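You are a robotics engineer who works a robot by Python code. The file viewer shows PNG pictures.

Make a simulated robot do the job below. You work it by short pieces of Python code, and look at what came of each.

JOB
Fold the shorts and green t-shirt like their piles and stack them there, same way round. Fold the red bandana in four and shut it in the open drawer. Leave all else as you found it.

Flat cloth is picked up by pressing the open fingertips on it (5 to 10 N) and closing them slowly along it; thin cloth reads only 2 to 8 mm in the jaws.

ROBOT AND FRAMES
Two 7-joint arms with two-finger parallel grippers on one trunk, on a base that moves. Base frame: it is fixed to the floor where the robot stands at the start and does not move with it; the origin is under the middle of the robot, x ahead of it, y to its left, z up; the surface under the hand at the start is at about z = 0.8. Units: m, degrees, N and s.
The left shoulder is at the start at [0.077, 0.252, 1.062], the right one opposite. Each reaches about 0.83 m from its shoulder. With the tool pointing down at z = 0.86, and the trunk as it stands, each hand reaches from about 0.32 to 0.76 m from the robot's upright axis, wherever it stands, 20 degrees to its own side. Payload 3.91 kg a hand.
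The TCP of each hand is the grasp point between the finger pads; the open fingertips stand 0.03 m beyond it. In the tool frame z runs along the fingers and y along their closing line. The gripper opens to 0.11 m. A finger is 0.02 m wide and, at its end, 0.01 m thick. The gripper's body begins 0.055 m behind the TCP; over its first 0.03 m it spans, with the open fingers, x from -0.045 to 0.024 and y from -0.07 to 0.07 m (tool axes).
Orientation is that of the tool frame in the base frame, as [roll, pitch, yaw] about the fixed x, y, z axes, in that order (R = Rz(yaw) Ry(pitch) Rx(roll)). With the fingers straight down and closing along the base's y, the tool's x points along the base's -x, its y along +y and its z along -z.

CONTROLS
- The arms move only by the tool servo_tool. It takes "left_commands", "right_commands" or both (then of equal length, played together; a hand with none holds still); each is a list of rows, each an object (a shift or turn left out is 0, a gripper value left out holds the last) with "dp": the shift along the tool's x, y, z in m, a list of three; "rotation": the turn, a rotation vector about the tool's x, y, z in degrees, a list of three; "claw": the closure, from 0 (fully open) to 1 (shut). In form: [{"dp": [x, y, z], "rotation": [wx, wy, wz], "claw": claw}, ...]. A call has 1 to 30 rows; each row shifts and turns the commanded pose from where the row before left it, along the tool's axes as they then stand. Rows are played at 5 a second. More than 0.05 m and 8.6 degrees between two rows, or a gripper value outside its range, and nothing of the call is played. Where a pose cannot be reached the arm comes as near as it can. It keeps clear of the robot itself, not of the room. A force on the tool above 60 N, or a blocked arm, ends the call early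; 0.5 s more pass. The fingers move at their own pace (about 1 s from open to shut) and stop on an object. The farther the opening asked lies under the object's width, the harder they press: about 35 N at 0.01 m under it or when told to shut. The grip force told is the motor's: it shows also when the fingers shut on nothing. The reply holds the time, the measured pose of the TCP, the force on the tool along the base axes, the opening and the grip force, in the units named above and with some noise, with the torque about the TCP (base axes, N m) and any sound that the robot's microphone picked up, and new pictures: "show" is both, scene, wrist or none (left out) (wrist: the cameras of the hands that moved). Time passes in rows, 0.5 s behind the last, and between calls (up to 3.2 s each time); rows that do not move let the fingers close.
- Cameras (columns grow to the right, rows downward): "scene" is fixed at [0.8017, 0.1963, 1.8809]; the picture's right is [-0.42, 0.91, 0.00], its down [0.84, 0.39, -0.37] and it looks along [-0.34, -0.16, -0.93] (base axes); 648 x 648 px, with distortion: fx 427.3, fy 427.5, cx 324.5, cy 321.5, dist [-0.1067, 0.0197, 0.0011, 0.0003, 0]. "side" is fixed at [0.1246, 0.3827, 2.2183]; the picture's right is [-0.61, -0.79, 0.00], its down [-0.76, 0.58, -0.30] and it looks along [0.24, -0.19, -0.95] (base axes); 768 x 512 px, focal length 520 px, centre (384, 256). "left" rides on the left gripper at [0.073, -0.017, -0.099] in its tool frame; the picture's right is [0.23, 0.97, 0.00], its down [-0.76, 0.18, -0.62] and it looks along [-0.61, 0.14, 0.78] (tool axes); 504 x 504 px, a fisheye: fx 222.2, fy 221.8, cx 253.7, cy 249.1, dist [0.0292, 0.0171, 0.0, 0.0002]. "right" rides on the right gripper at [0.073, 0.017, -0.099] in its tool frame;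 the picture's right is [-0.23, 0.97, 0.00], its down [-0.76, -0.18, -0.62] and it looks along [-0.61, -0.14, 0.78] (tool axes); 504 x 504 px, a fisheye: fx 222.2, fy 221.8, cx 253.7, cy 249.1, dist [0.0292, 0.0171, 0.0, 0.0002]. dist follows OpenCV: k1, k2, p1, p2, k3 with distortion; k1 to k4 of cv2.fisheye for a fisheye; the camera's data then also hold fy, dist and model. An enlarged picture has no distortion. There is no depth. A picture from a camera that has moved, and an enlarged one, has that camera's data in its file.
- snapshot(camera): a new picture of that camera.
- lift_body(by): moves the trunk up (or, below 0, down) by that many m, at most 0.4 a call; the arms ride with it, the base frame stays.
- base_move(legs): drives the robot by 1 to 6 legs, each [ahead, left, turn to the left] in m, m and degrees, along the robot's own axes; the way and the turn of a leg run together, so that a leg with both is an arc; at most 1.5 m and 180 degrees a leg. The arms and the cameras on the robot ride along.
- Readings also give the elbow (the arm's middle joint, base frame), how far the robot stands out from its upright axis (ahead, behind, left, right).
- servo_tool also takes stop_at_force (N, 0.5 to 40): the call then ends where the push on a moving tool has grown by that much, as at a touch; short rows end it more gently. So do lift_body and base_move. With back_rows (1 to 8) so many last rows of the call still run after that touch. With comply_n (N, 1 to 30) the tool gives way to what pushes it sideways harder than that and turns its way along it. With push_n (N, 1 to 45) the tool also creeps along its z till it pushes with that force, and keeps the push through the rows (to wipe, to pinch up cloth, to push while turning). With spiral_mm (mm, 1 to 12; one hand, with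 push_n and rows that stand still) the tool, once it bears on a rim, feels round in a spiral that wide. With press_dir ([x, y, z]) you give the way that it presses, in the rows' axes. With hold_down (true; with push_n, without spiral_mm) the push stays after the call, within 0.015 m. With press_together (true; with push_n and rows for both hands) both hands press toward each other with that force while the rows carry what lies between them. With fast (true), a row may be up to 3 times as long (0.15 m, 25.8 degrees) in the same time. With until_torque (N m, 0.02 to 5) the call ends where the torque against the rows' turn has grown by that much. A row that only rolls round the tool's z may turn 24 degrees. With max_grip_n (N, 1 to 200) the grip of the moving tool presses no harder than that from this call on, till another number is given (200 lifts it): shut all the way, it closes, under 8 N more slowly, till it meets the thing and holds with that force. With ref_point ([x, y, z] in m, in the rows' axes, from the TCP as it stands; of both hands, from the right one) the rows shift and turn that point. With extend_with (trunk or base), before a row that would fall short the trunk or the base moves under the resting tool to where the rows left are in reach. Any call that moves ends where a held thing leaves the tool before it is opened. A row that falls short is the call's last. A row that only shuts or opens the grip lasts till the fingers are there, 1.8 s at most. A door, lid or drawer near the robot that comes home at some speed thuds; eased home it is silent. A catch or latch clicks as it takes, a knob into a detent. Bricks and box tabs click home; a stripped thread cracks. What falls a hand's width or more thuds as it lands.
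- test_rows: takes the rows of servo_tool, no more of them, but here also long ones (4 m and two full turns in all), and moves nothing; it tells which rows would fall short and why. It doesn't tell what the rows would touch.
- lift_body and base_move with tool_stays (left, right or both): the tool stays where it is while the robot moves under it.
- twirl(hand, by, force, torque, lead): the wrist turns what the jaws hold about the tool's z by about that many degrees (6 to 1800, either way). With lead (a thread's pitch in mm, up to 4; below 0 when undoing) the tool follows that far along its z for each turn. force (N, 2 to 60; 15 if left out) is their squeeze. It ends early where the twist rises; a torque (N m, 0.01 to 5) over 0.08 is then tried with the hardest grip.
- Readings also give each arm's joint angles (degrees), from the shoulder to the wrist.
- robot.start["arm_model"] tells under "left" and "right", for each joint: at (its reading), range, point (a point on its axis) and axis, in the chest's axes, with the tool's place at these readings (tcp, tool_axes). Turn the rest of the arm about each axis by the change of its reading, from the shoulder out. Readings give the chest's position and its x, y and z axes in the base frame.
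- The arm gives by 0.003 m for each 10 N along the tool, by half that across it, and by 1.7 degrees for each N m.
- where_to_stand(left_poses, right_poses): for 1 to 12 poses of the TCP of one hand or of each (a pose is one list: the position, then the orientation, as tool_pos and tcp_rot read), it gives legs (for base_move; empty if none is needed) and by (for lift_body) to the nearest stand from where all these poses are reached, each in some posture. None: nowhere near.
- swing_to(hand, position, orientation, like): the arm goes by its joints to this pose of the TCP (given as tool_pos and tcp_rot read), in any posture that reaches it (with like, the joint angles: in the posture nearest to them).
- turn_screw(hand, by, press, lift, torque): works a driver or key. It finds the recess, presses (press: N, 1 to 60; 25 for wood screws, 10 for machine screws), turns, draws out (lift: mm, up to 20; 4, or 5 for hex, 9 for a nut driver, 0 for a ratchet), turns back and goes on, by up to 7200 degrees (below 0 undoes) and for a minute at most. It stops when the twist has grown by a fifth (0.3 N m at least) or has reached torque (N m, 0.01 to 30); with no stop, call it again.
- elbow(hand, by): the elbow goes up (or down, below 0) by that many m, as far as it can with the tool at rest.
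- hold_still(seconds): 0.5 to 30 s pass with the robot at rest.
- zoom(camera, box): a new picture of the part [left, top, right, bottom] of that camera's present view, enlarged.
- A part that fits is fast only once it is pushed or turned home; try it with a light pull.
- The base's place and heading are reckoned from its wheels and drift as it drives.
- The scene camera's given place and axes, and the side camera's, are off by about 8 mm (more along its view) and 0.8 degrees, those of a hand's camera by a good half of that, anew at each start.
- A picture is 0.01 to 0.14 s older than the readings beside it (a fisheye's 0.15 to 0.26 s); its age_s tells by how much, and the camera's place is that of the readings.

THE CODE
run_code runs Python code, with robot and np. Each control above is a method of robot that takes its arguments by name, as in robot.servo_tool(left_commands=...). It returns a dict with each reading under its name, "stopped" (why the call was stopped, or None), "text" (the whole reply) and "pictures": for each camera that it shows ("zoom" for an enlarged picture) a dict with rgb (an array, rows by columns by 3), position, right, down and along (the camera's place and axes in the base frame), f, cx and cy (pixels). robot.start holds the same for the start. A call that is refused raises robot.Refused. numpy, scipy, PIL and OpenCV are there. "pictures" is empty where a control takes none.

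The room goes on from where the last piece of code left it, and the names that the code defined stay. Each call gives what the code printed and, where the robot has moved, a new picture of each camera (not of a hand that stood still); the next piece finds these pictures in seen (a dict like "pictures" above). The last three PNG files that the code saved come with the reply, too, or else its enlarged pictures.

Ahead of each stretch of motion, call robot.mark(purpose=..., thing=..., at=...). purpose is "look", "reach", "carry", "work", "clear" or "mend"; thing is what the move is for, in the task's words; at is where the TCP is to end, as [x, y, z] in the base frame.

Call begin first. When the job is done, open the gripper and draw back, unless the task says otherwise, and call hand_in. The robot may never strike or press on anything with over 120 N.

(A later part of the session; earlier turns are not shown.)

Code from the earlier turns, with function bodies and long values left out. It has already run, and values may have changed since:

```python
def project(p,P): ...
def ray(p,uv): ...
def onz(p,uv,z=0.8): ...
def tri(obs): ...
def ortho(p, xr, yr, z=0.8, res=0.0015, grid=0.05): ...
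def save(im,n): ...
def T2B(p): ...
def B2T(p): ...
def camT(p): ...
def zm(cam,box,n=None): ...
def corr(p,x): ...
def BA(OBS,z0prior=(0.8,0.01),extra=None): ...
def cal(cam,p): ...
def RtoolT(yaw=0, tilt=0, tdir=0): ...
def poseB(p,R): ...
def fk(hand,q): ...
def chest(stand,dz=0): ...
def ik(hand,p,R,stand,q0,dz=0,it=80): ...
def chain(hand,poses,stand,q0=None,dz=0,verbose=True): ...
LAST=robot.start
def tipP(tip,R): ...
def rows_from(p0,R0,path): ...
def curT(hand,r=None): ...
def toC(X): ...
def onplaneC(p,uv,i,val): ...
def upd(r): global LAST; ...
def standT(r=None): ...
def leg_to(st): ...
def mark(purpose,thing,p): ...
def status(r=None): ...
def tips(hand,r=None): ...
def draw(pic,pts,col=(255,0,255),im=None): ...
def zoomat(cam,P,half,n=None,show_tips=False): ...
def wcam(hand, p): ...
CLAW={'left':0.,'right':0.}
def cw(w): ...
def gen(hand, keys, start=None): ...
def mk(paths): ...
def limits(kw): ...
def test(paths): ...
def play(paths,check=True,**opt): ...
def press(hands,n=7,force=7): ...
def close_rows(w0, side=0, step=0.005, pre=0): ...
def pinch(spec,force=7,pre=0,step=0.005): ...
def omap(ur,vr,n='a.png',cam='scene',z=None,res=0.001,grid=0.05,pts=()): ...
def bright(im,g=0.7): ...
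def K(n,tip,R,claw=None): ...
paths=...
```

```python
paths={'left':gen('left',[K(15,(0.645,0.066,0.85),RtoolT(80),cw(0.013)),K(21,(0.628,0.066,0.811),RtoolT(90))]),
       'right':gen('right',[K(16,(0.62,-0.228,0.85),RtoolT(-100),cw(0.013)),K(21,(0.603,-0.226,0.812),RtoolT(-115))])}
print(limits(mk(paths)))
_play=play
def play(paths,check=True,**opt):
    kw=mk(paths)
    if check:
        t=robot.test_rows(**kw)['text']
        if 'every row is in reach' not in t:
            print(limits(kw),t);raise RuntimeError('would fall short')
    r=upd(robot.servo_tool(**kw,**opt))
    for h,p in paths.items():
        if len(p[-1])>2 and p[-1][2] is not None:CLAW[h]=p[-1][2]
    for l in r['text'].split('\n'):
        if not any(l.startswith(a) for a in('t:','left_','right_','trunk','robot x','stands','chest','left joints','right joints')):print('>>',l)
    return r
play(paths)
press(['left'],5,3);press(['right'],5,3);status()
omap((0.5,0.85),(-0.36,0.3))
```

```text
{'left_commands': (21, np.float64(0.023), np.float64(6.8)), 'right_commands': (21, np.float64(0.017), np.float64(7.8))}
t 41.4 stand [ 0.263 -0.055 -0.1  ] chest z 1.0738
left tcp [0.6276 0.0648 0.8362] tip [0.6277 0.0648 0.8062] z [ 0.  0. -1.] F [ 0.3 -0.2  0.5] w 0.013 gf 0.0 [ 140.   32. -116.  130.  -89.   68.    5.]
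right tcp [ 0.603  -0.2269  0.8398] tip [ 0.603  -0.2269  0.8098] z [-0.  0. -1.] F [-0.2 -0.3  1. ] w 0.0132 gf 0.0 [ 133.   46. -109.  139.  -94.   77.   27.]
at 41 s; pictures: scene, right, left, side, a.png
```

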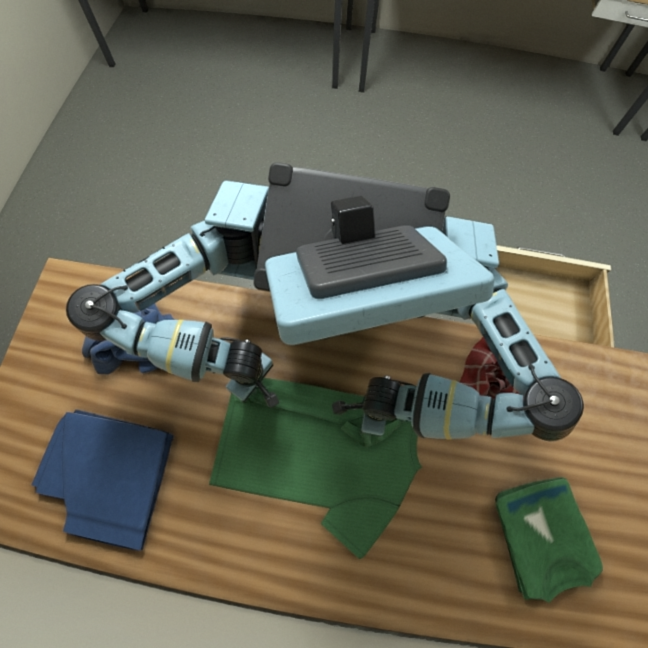

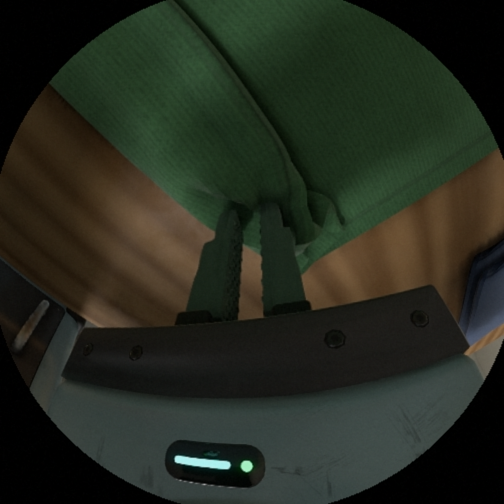

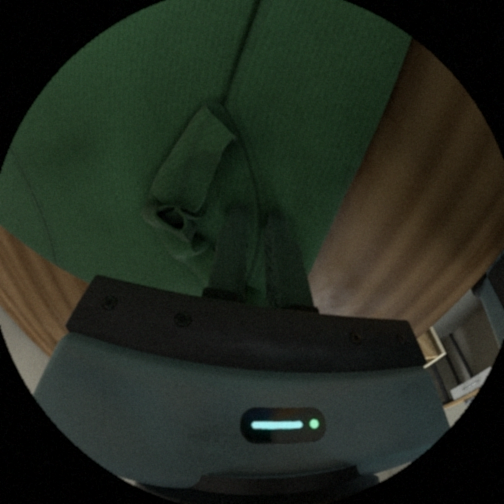

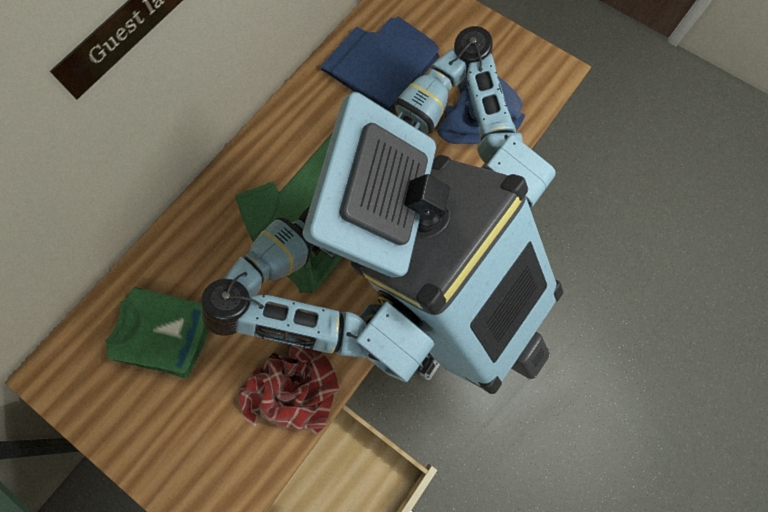

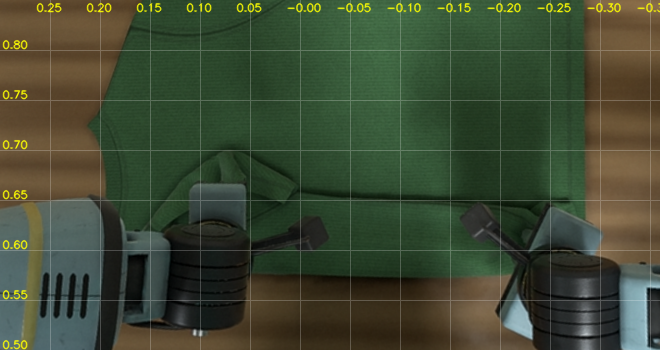

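```python
def spread_rows(w0,w1,side,n,down=0):
    rows=[{'dp':[0,0,down]},{'dp':[0,0,0]}] if down else []
    for i in range(1,n+1): rows.append({'dp':[0,-side*(w1-w0)/n/2,0],'claw':cw(w0+(w1-w0)*i/n)})
    return rows
r=upd(robot.servo_tool(left_commands=spread_rows(0.013,0.11,1,10,0.0025),right_commands=spread_rows(0.013,0.085,-1,10,0.0035)))
CLAW['left']=0;CLAW['right']=cw(0.085);status()
omap((0.5,0.85),(-0.36,0.3))
```

```text
t 44.2 stand [ 0.263 -0.055 -0.1  ] chest z 1.0738
left tcp [0.6765 0.0649 0.8336] tip [0.6764 0.0648 0.8036] z [-0. -0. -1.] F [-0.7 -1.4  2. ] w 0.1099 gf 0.1 [ 138.   32. -115.  121.  -87.   69.   -4.]
right tcp [ 0.6349 -0.2411  0.8366] tip [ 0.6351 -0.241   0.8066] z [ 0.01  0.   -1.  ] F [-0.9  1.2  2. ] w 0.0845 gf 0.1 [ 132.   48. -109.  134.  -93.   77.   19.]
at 44 s; pictures: scene, right, left, side, a.png
```

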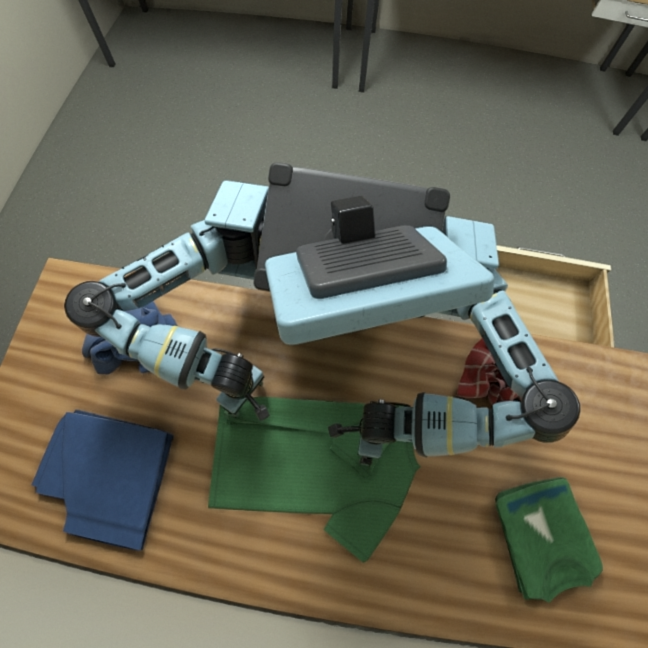

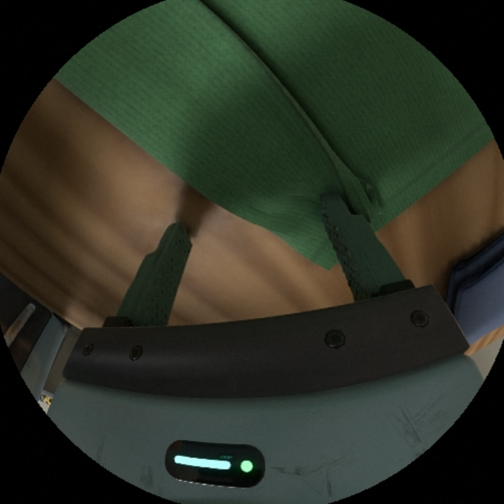

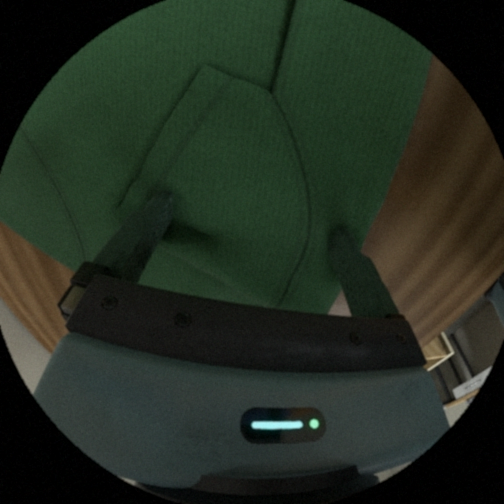

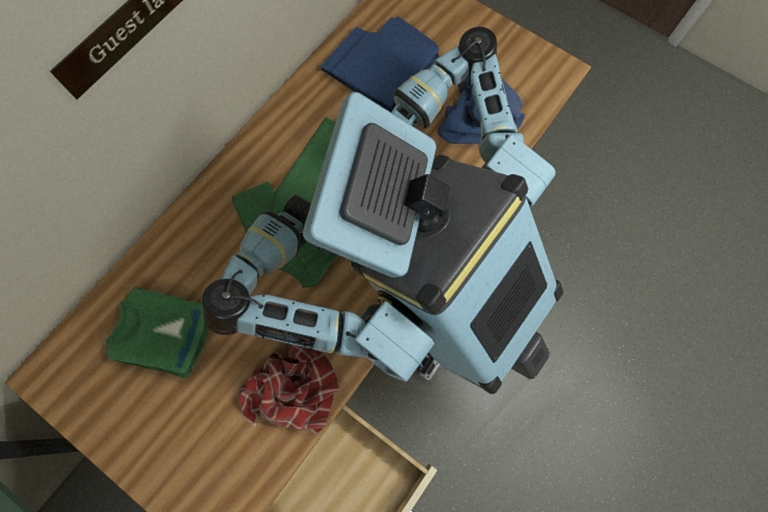

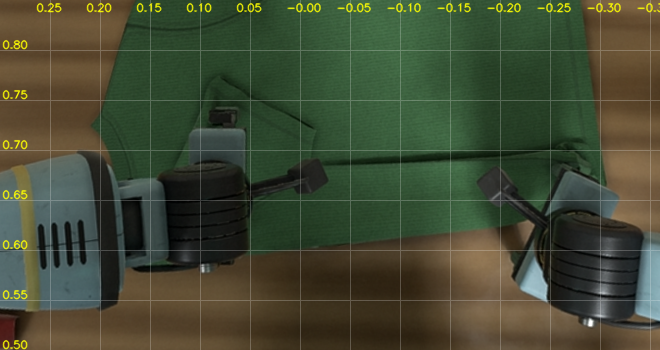

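```python
p,im=omap((0.5,1.02),(-0.36,0.3),res=0.0007)
```

```text
at 44 s; pictures: a.png
```

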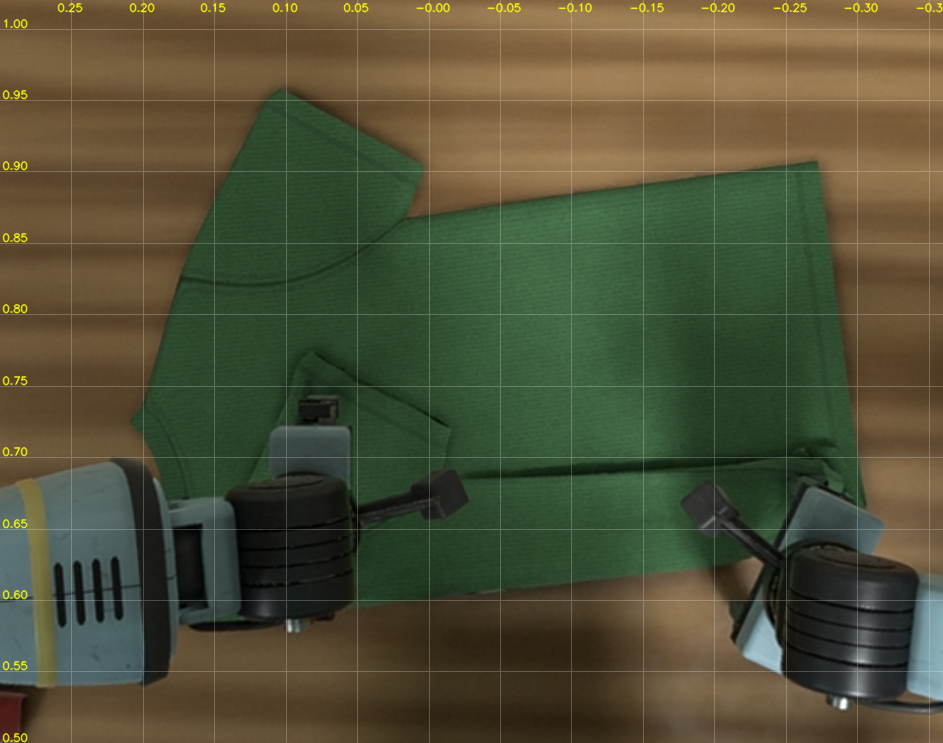

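```python
def AB(a,b,z,ang):
    c,s=np.cos(np.radians(ang)),np.sin(np.radians(ang));return np.array([a*c-b*s,a*s+b*c,z])
mark('reach','green t-shirt, far sleeve and hem',(0.93,0.09,0.835))
oL=np.array([0,-0.005,0]);oR=np.array([0,-0.002,0])
pl,Rl=curT('left');pr,Rr=curT('right')
paths={'left':gen('left',[(3,pl+[0.005,0,0.03],Rl),K(10,AB(0.90,-0.04,0.845,8)+oL,RtoolT(98),cw(0.026)),K(14,AB(0.936,-0.04,0.811,8)+oL,RtoolT(98))]),
       'right':gen('right',[(3,pr+[0.005,0,0.03],Rr),K(10,AB(0.81,-0.38,0.845,8)+oR,RtoolT(-84),cw(0.026)),K(14,AB(0.839,-0.38,0.811,8)+oR,RtoolT(-82))])}
play(paths);status()
def wz(n='b.png',box=(170,130,350,310)):
    a=zm('left',box);b=zm('right',box);save(np.hstack([bright(a['rgb'],0.65),b['rgb']]),n)
wz()
```

```text
t 47.5 stand [ 0.263 -0.055 -0.1  ] chest z 1.0711
left tcp [0.9331 0.087  0.8419] tip [0.9333 0.087  0.8119] z [ 0.01  0.   -1.  ] F [-0.  -0.1  0. ] w 0.0264 gf 0.1 [ 128.   12. -110.   49.  -74.   79.  -47.]
right tcp [ 0.8846 -0.2638  0.839 ] tip [ 0.8843 -0.2637  0.809 ] z [-0.01  0.   -1.  ] F [-0.5 -0.2 -0.1] w 0.026 gf 0.0 [ 127.   29. -104.   72.  -82.   81.  -57.]
at 47 s; pictures: scene, right, left, side, b.png
```

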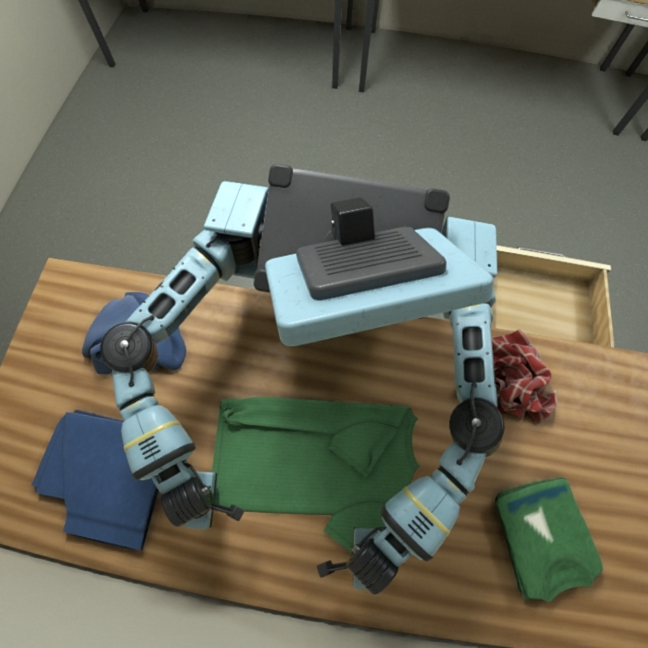

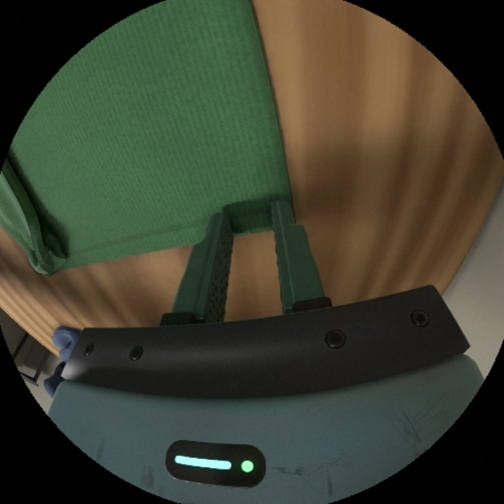

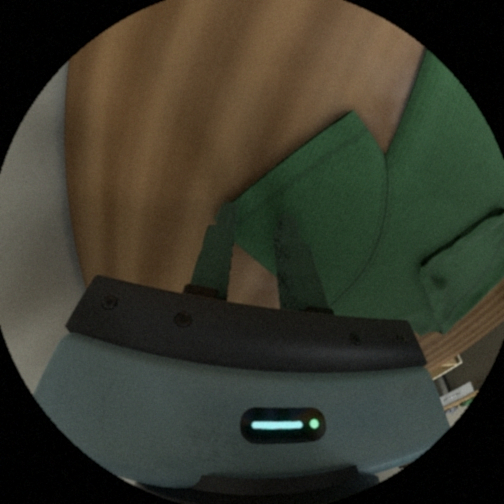

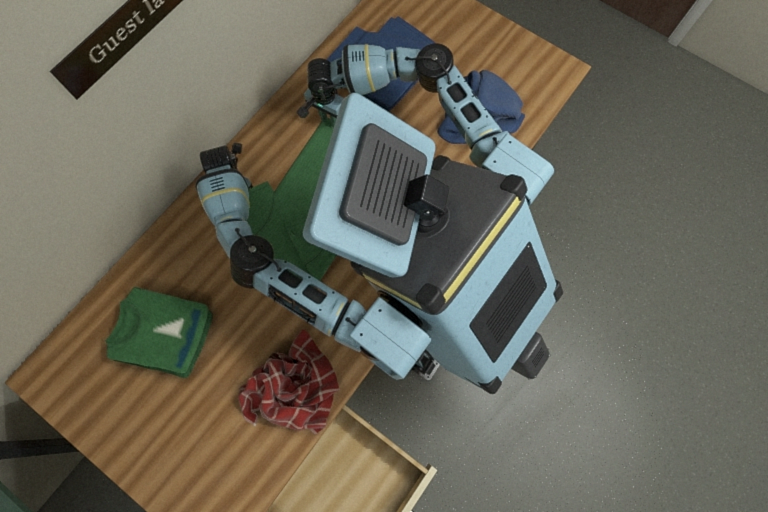

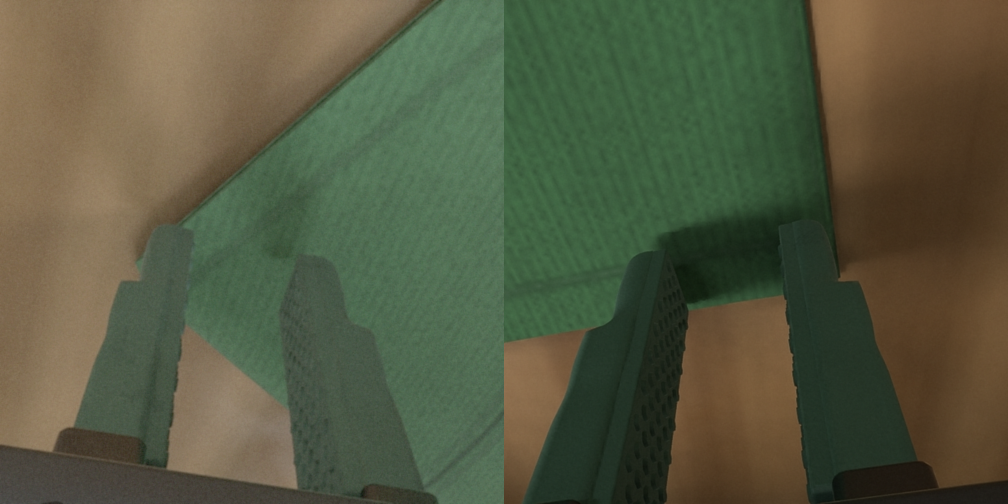

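```python
def seat(zs,F=7,lo=5,hi=10):
    # zs: hand -> told tip height at which about F is expected
    dz={h:(curT(h)[0]+0.03*curT(h)[1][:,2])[2]-(z-F/3300) for h,z in zs.items()}
    n=max(1,int(np.ceil(max(dz.values())/0.006)))
    f0={h:LAST[h+'_contact_force'][2] for h in zs};f0={h:(v if abs(v)<1 else 0) for h,v in f0.items()}
    def down(h,d): return [float(a) for a in curT(h)[1].T@np.array([0,0,-d])]
    r=upd(robot.servo_tool(**{h+'_commands':[{'dp':down(h,d/n)}]*n for h,d in dz.items()}))
    for _ in range(5):
        f={h:r[h+'_contact_force'][2]-f0[h] for h in zs};print('F',{h:round(v,1) for h,v in f.items()})
        if all(lo<=v<=hi for v in f.values()):break
        r=upd(robot.servo_tool(**{h+'_commands':[{'dp':down(h,0 if lo+0.7<=v<=hi-1 else float(np.clip((F-v)/2600,-0.003,0.003)))}] for h,v in f.items()}))
def pinch(spec,step=0.004):
    kw={h+'_commands':close_rows(LAST[h+'_grip_width'],s,step) for h,s in spec.items()}
    n=max(len(v) for v in kw.values())
    for v in kw.values(): v+= [{'dp':[0,0,0],'claw':1.0}]*(n-len(v))
    r=upd(robot.servo_tool(**kw))
    for h in spec:CLAW[h]=1.0
    return r
seat({'left':0.8011,'right':0.8025});pinch({'left':1,'right':-1});status();wz()
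```

```text
F {'left': 4.5, 'right': 3.5}
F {'left': 4.8, 'right': 6.0}
F {'left': 7.5, 'right': 4.8}
F {'left': 6.2, 'right': 7.8}
t 51.0 stand [ 0.263 -0.055 -0.1  ] chest z 1.0711
left tcp [0.923  0.0852 0.8309] tip [0.9234 0.0852 0.8009] z [ 0.01  0.   -1.  ] F [1.6 0.1 7.3] w 0.001 gf 34.3 [ 128.   14. -111.   54.  -75.   77.  -44.]
right tcp [ 0.874  -0.2645  0.832 ] tip [ 0.874  -0.2644  0.802 ] z [-0.  0. -1.] F [1.6 1.1 6.6] w 0.0017 gf 34.5 [ 126.   31. -104.   76.  -83.   79.  -54.]
at 51 s; pictures: scene, right, left, side, b.png
```

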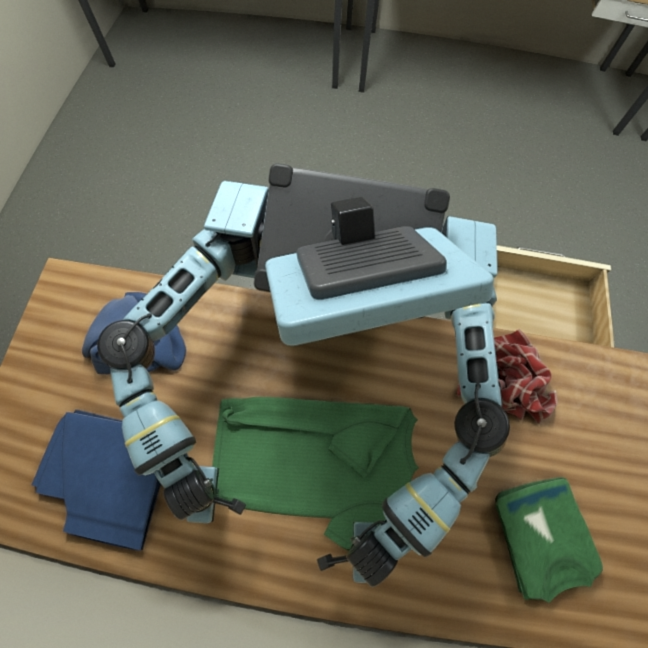

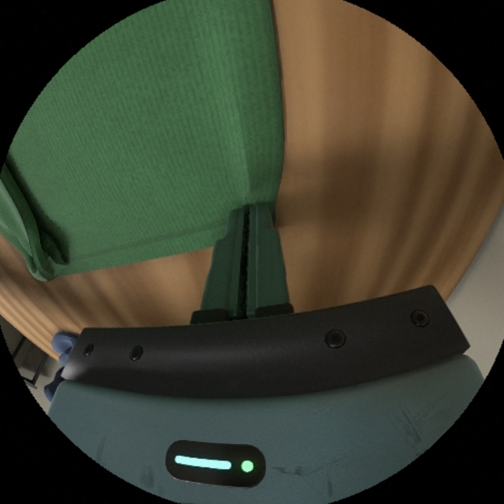

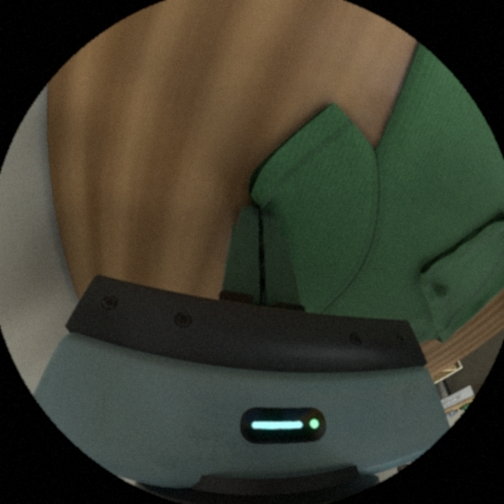

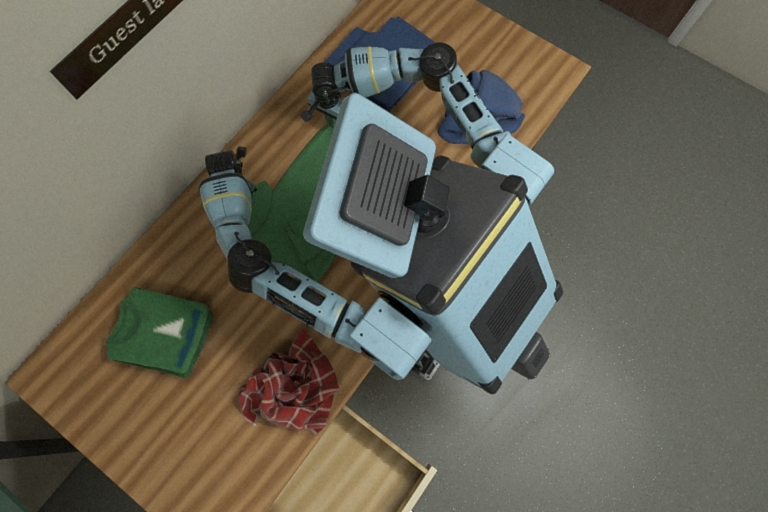

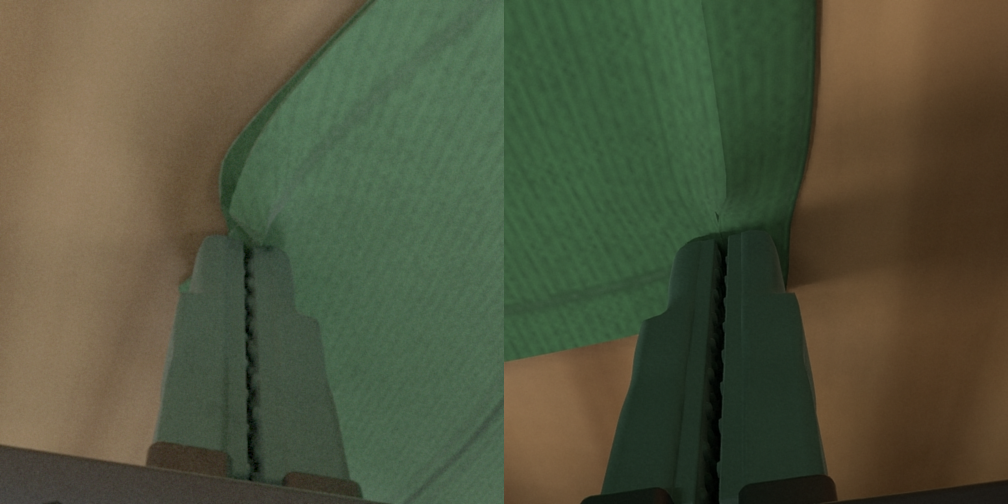

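```python
mark('work','green t-shirt, fold far side in',(0.63,0.045,0.845))
paths={'left':gen('left',[K(3,AB(0.908,-0.04,0.83,8)+oL,RtoolT(98)),K(10,AB(0.80,-0.04,0.925,8)+oL,RtoolT(98))]),
       'right':gen('right',[K(3,AB(0.823,-0.381,0.817,8)+oR,RtoolT(-82)),K(10,AB(0.785,-0.381,0.862,8)+oR,RtoolT(-82))])}
play(paths);status();wz(box=(110,60,400,350))
```

```text
t 53.5 stand [ 0.263 -0.055 -0.1  ] chest z 1.0735
left tcp [0.7969 0.0659 0.9517] tip [0.7967 0.0661 0.9217] z [-0.01  0.01 -1.  ] F [ 0.1 -0.  -0.3] w 0.0011 gf 34.4 [ 144.   26. -108.   92.  -70.   83.  -20.]
right tcp [ 0.8302 -0.2707  0.889 ] tip [ 0.83   -0.2706  0.859 ] z [-0.01  0.   -1.  ] F [-0.3  0.2 -0.2] w 0.0014 gf 35.1 [ 133.   38. -103.   89.  -81.   84.  -48.]
at 54 s; pictures: scene, right, left, side, b.png
```

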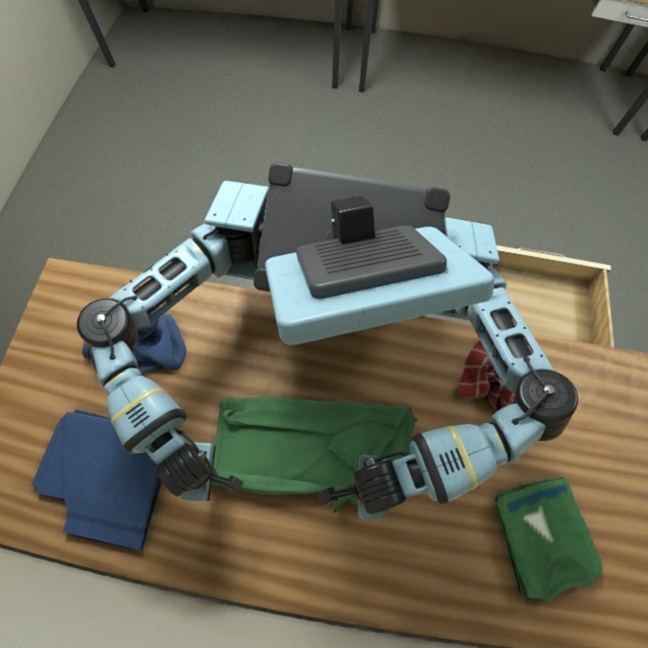

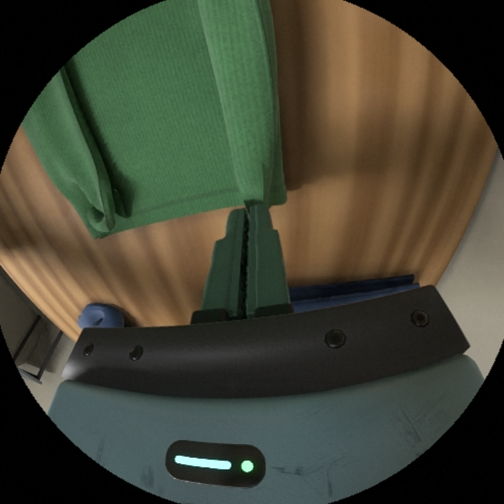

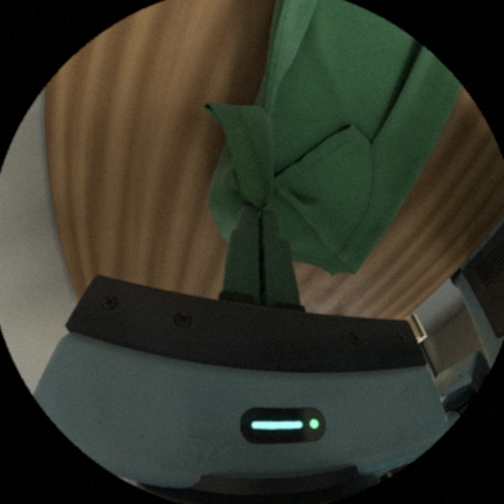

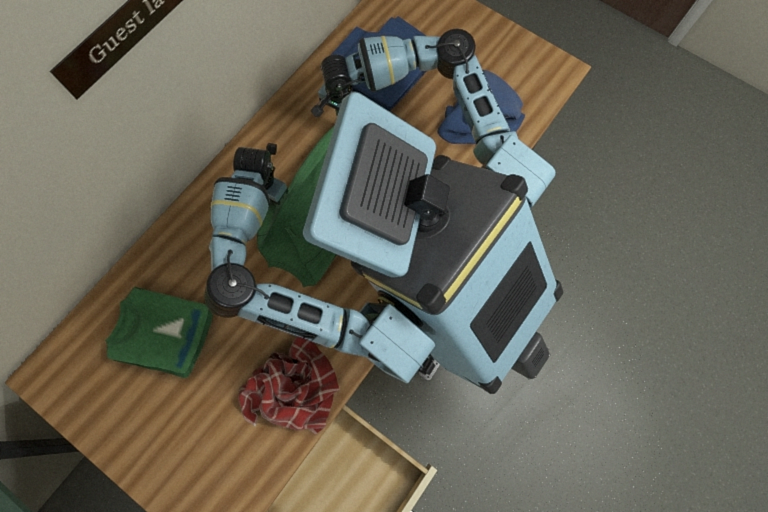

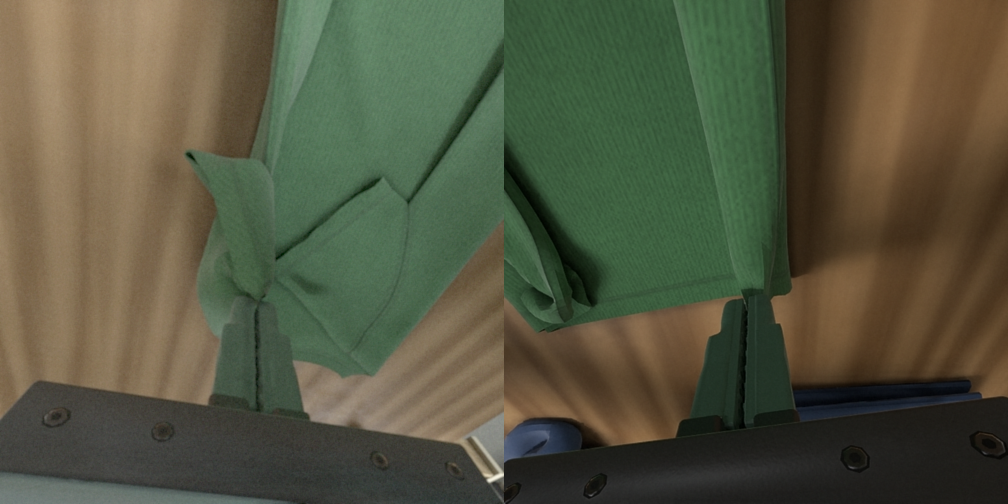

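```python
paths={'left':gen('left',[K(4,AB(0.742,-0.04,0.902,8)+oL,RtoolT(98)),K(10,AB(0.657,-0.04,0.820,8)+oL,RtoolT(98))]),
       'right':gen('right',[K(4,AB(0.762,-0.381,0.848,8)+oR,RtoolT(-82)),K(10,AB(0.732,-0.381,0.816,8)+oR,RtoolT(-82))])}
play(paths);status()
def lineAB(a,ang,b0=-0.45,b1=0.15): return [AB(a,b,0,ang) for b in np.linspace(b0,b1,13)]
omap((0.5,0.95),(-0.36,0.3),res=0.0007,pts=lineAB(0.78,8)+lineAB(0.595,8))
```

```text
t 59.3 stand [ 0.263 -0.055 -0.1  ] chest z 1.0731
left tcp [0.656  0.0477 0.8498] tip [0.6559 0.0476 0.8198] z [-0. -0. -1.] F [ 0.1 -0.   0.4] w 0.0011 gf 34.6 [ 141.   29. -114.  124.  -84.   68.    8.]
right tcp [ 0.7773 -0.277   0.8458] tip [ 0.7771 -0.2772  0.8158] z [-0.   -0.01 -1.  ] F [ 0.2 -0.1  0. ] w 0.0014 gf 35.5 [ 130.   44. -105.  103.  -86.   80.  -40.]
at 59 s; pictures: scene, right, left, side, a.png
```

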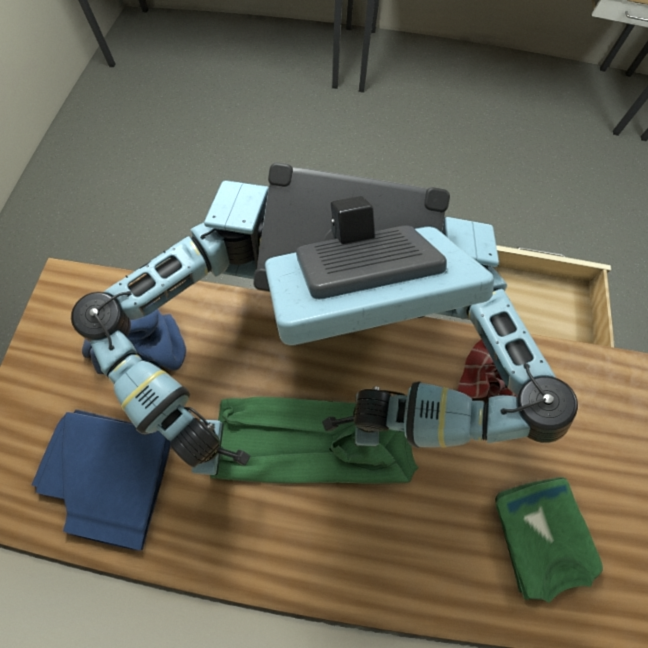

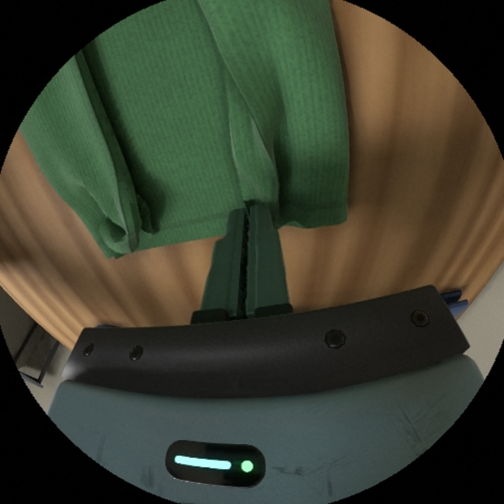

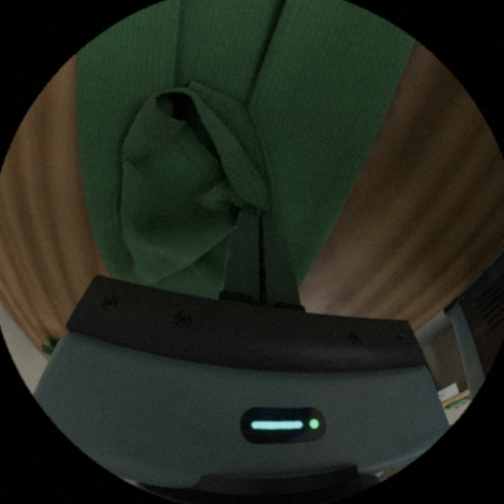

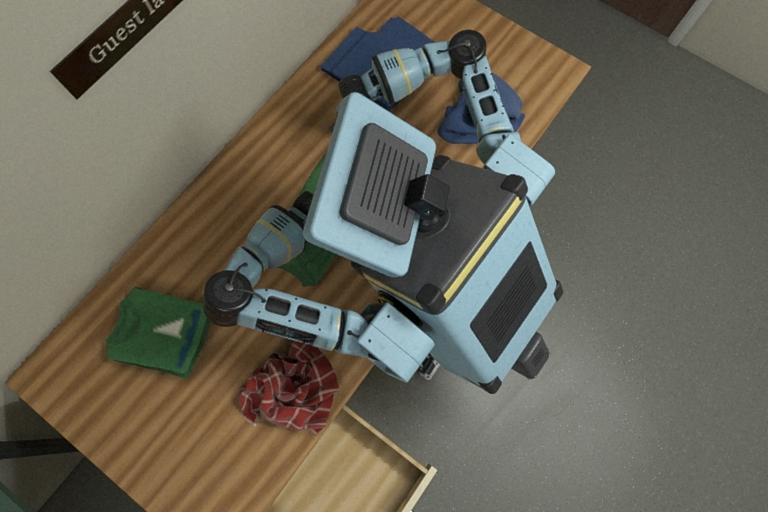

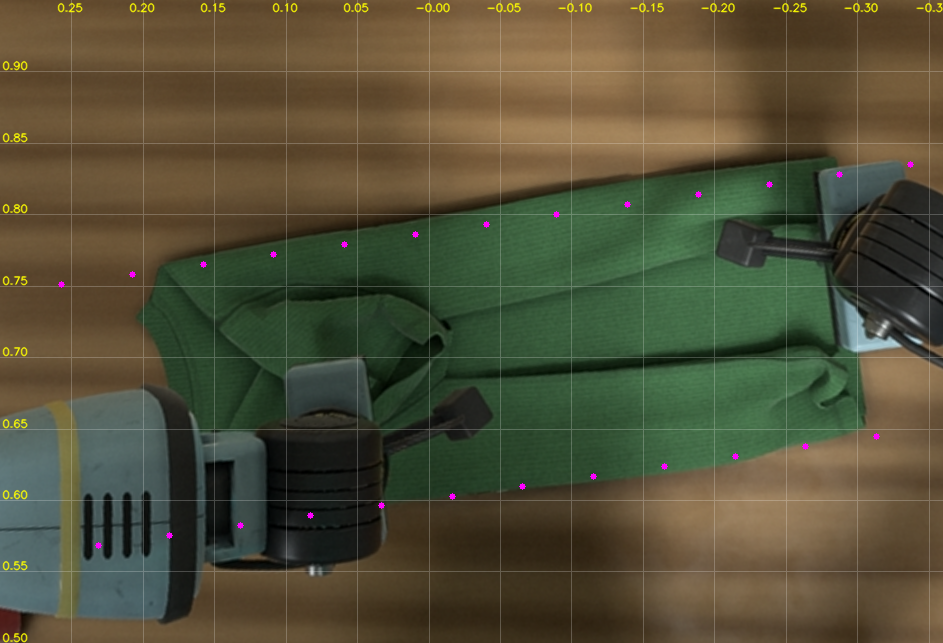

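```python
mark('clear','green t-shirt, far side',(0.60,0.04,0.90))
paths={'left':gen('left',[K(3,AB(0.642,-0.04,0.817,8)+oL,RtoolT(98)),K(5,AB(0.640,-0.04,0.816,8)+oL,RtoolT(98),cw(0.03)),K(10,AB(0.595,-0.04,0.813,8)+oL,RtoolT(98)),K(14,AB(0.61,-0.04,0.87,8)+oL,RtoolT(98),cw(0.02))]),
       'right':gen('right',[K(3,AB(0.716,-0.381,0.813,8)+oR,RtoolT(-82)),K(5,AB(0.714,-0.381,0.812,8)+oR,RtoolT(-82),cw(0.03)),K(10,AB(0.682,-0.378,0.811,8)+oR,RtoolT(-82)),K(14,AB(0.68,-0.385,0.87,8)+oR,RtoolT(-82),cw(0.02))])}
play(paths);status()
omap((0.5,0.95),(-0.36,0.3),res=0.0007,pts=lineAB(0.78,8)+lineAB(0.595,8));wz(box=(80,30,420,370))
```

```text
t 62.8 stand [ 0.263 -0.055 -0.1  ] chest z 1.0728
left tcp [0.6101 0.0404 0.9003] tip [0.6102 0.0405 0.8703] z [ 0.  0. -1.] F [-0.1 -0.3  0.3] w 0.0193 gf 0.1 [ 147.   29. -109.  132.  -77.   72.   15.]
right tcp [ 0.7266 -0.2881  0.8993] tip [ 0.7268 -0.2879  0.8693] z [ 0.01  0.   -1.  ] F [ 0.2 -0.1 -0.3] w 0.0199 gf 0.1 [ 138.   51. -104.  116.  -82.   84.  -35.]
at 63 s; pictures: scene, right, left, side, a.png, b.png
```

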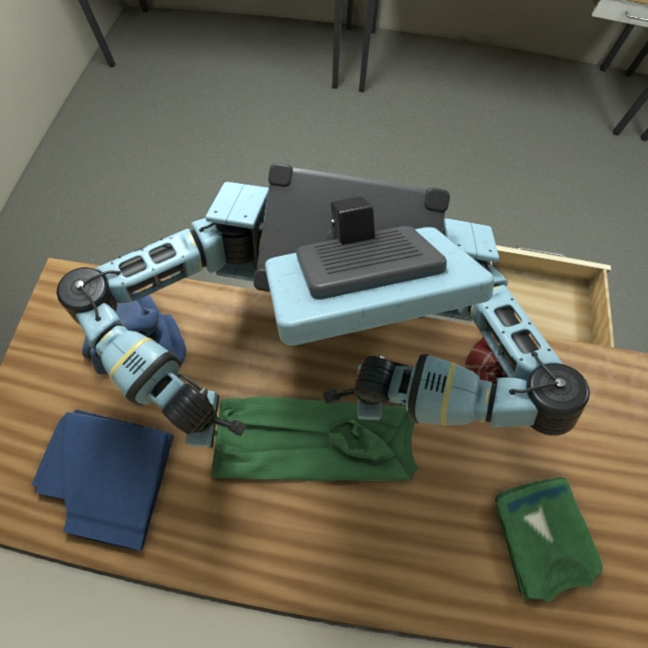

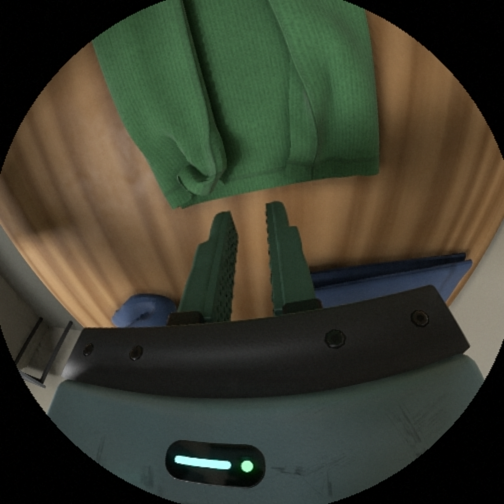

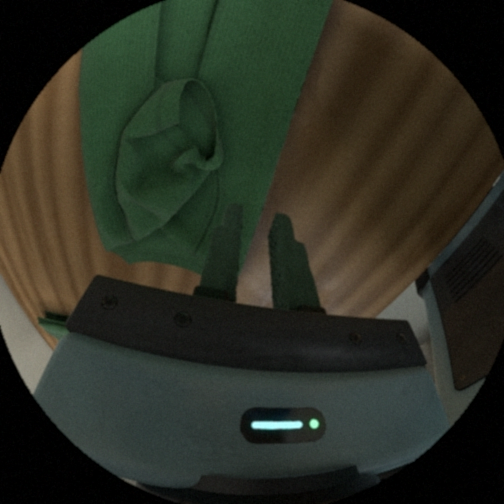

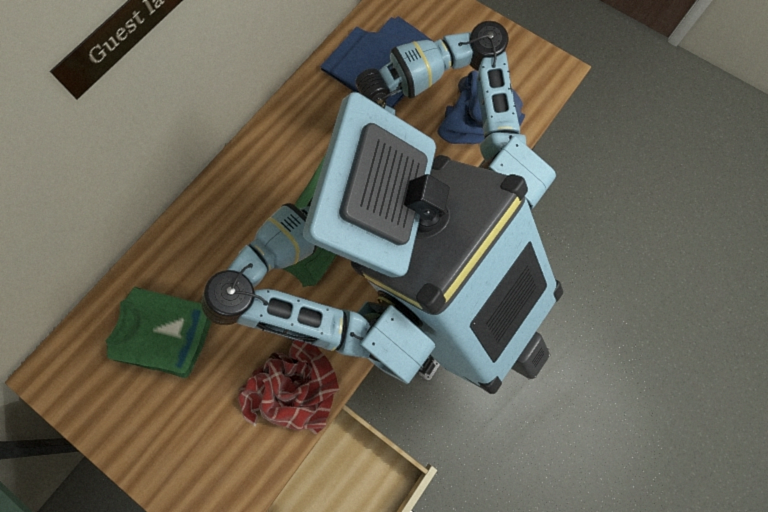

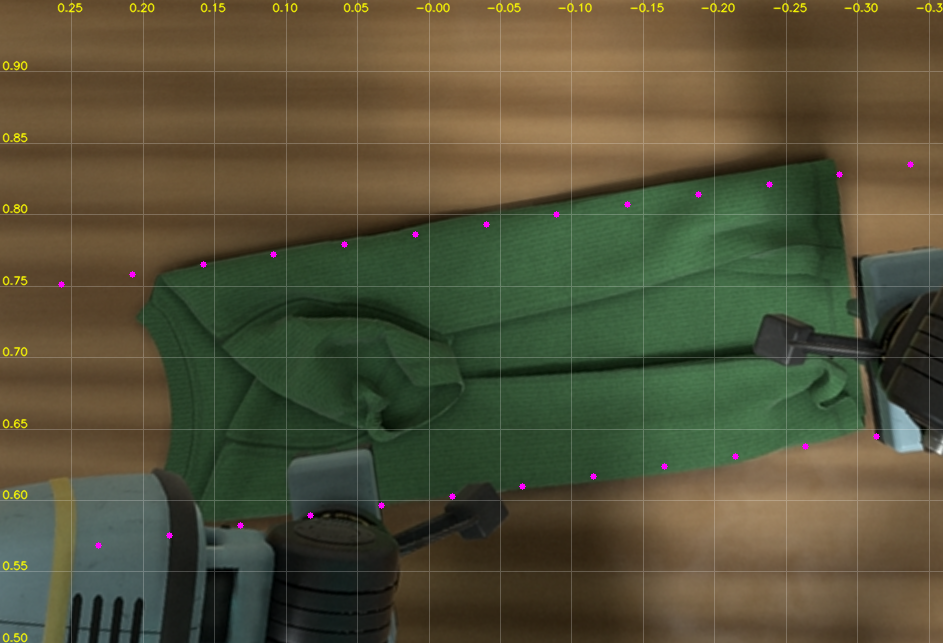

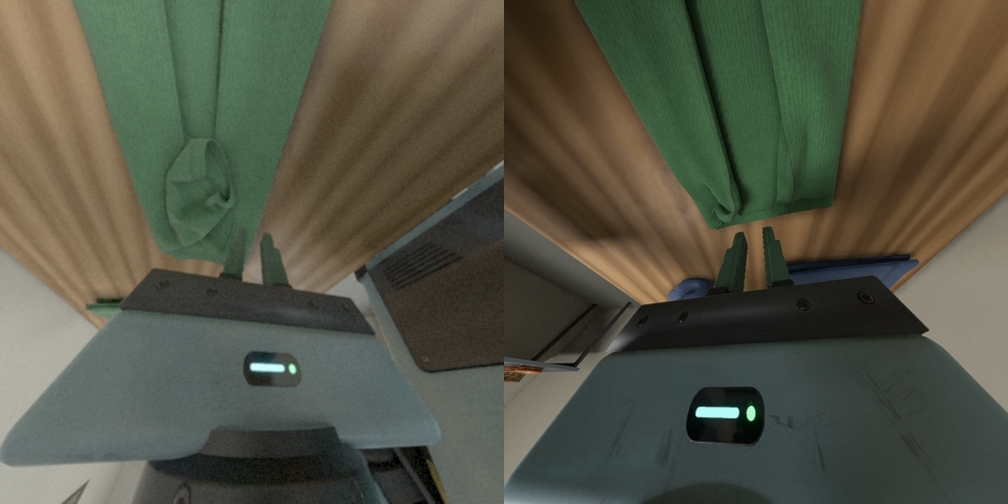

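```python
zoomat('scene',(0.68,0.07,0.81),0.13,'a.png')
zoomat('scene',(0.73,-0.22,0.81),0.12,'b.png')
a=zm('left',[100,65,260,255]);save(bright(a['rgb'],0.6),'c.png')
```

```text
at 63 s; pictures: a.png, b.png, c.png
```

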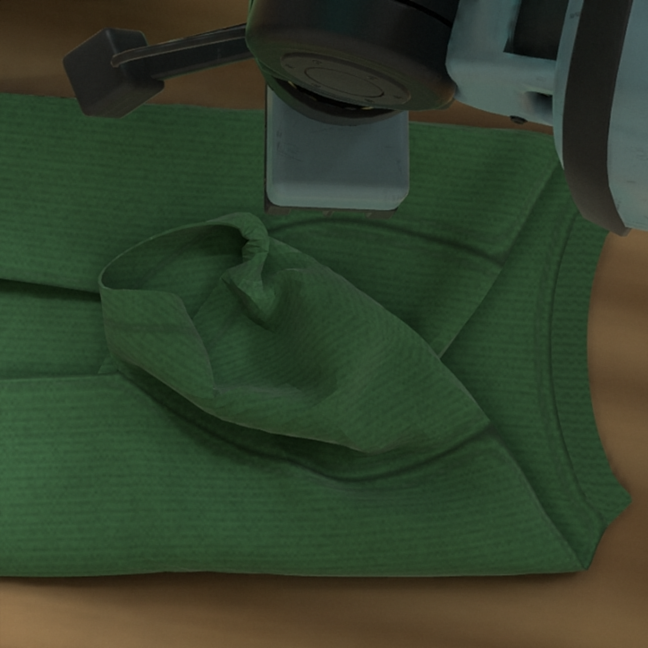

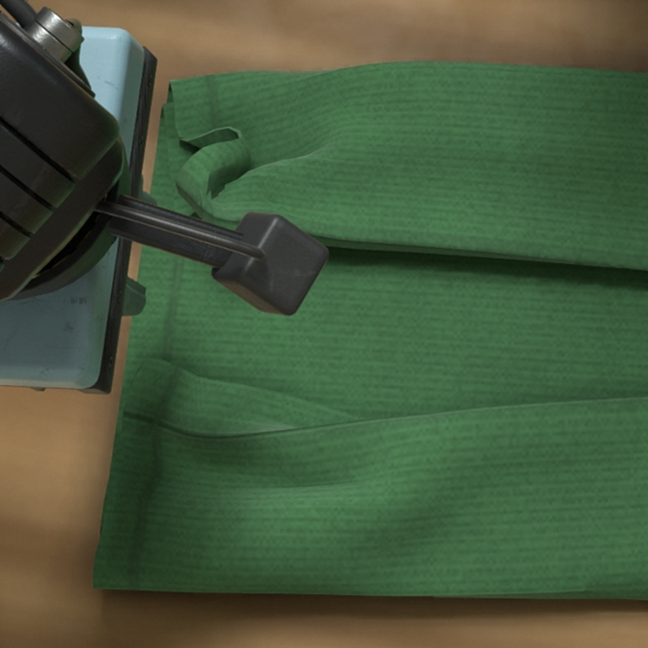

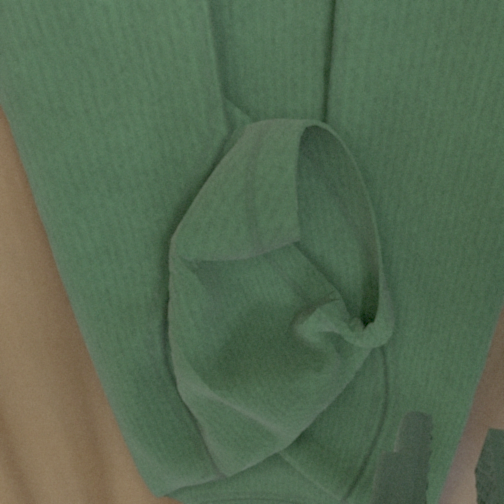

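```python
def stroke(hand,side,w1,n,yaw,t0,t1,tdir):
    # side: the tool-y side of the finger that stays; opens to w1
    p,R=curT(hand);w0=LAST[hand+'_grip_width'];S=p+R@np.array([0,side*(w0/2+0.005),0.03]);out=[]
    for i in range(1,n+1):
        f=i/n;w=w0+(w1-w0)*f;Ri=RtoolT(yaw,t0+(t1-t0)*min(1,1.6*f),tdir)
        out.append((S-Ri@np.array([0,side*(w/2+0.005),0.03]),Ri,cw(w)))
    return out
mark('mend','green t-shirt, smooth the far sleeve',(0.70,0.05,0.835))
Rs=RtoolT(98,5,188)
play({'left':gen('left',[K(6,AB(0.745,-0.048,0.85,8)+oL,Rs,cw(0.013)),K(10,AB(0.757,-0.048,0.812,8)+oL,Rs)])})
seat({'left':0.8045},F=4,lo=2.5,hi=7.5)
play({'left':stroke('left',-1,0.11,10,98,5,2.2,188)});status()
omap((0.5,0.95),(-0.36,0.3),res=0.0007,pts=lineAB(0.78,8)+lineAB(0.595,8))
```

```text
F {'left': 4.0}
t 68.2 stand [ 0.263 -0.055 -0.1  ] chest z 1.0716
left tcp [0.7112 0.0453 0.8367] tip [0.7101 0.0452 0.8067] z [-0.03 -0.01 -1.  ] F [ 1.5 -0.1  3.9] w 0.11 gf 0.1 [ 137.   28. -114.  111.  -81.   70.   -3.]
right tcp [ 0.7266 -0.2881  0.8992] tip [ 0.7268 -0.2879  0.8692] z [ 0.01  0.   -1.  ] F [ 0.1 -0.1 -0.3] w 0.0199 gf 0.1 [ 138.   51. -104.  116.  -82.   84.  -35.]
at 68 s; pictures: scene, left, side, a.png
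```

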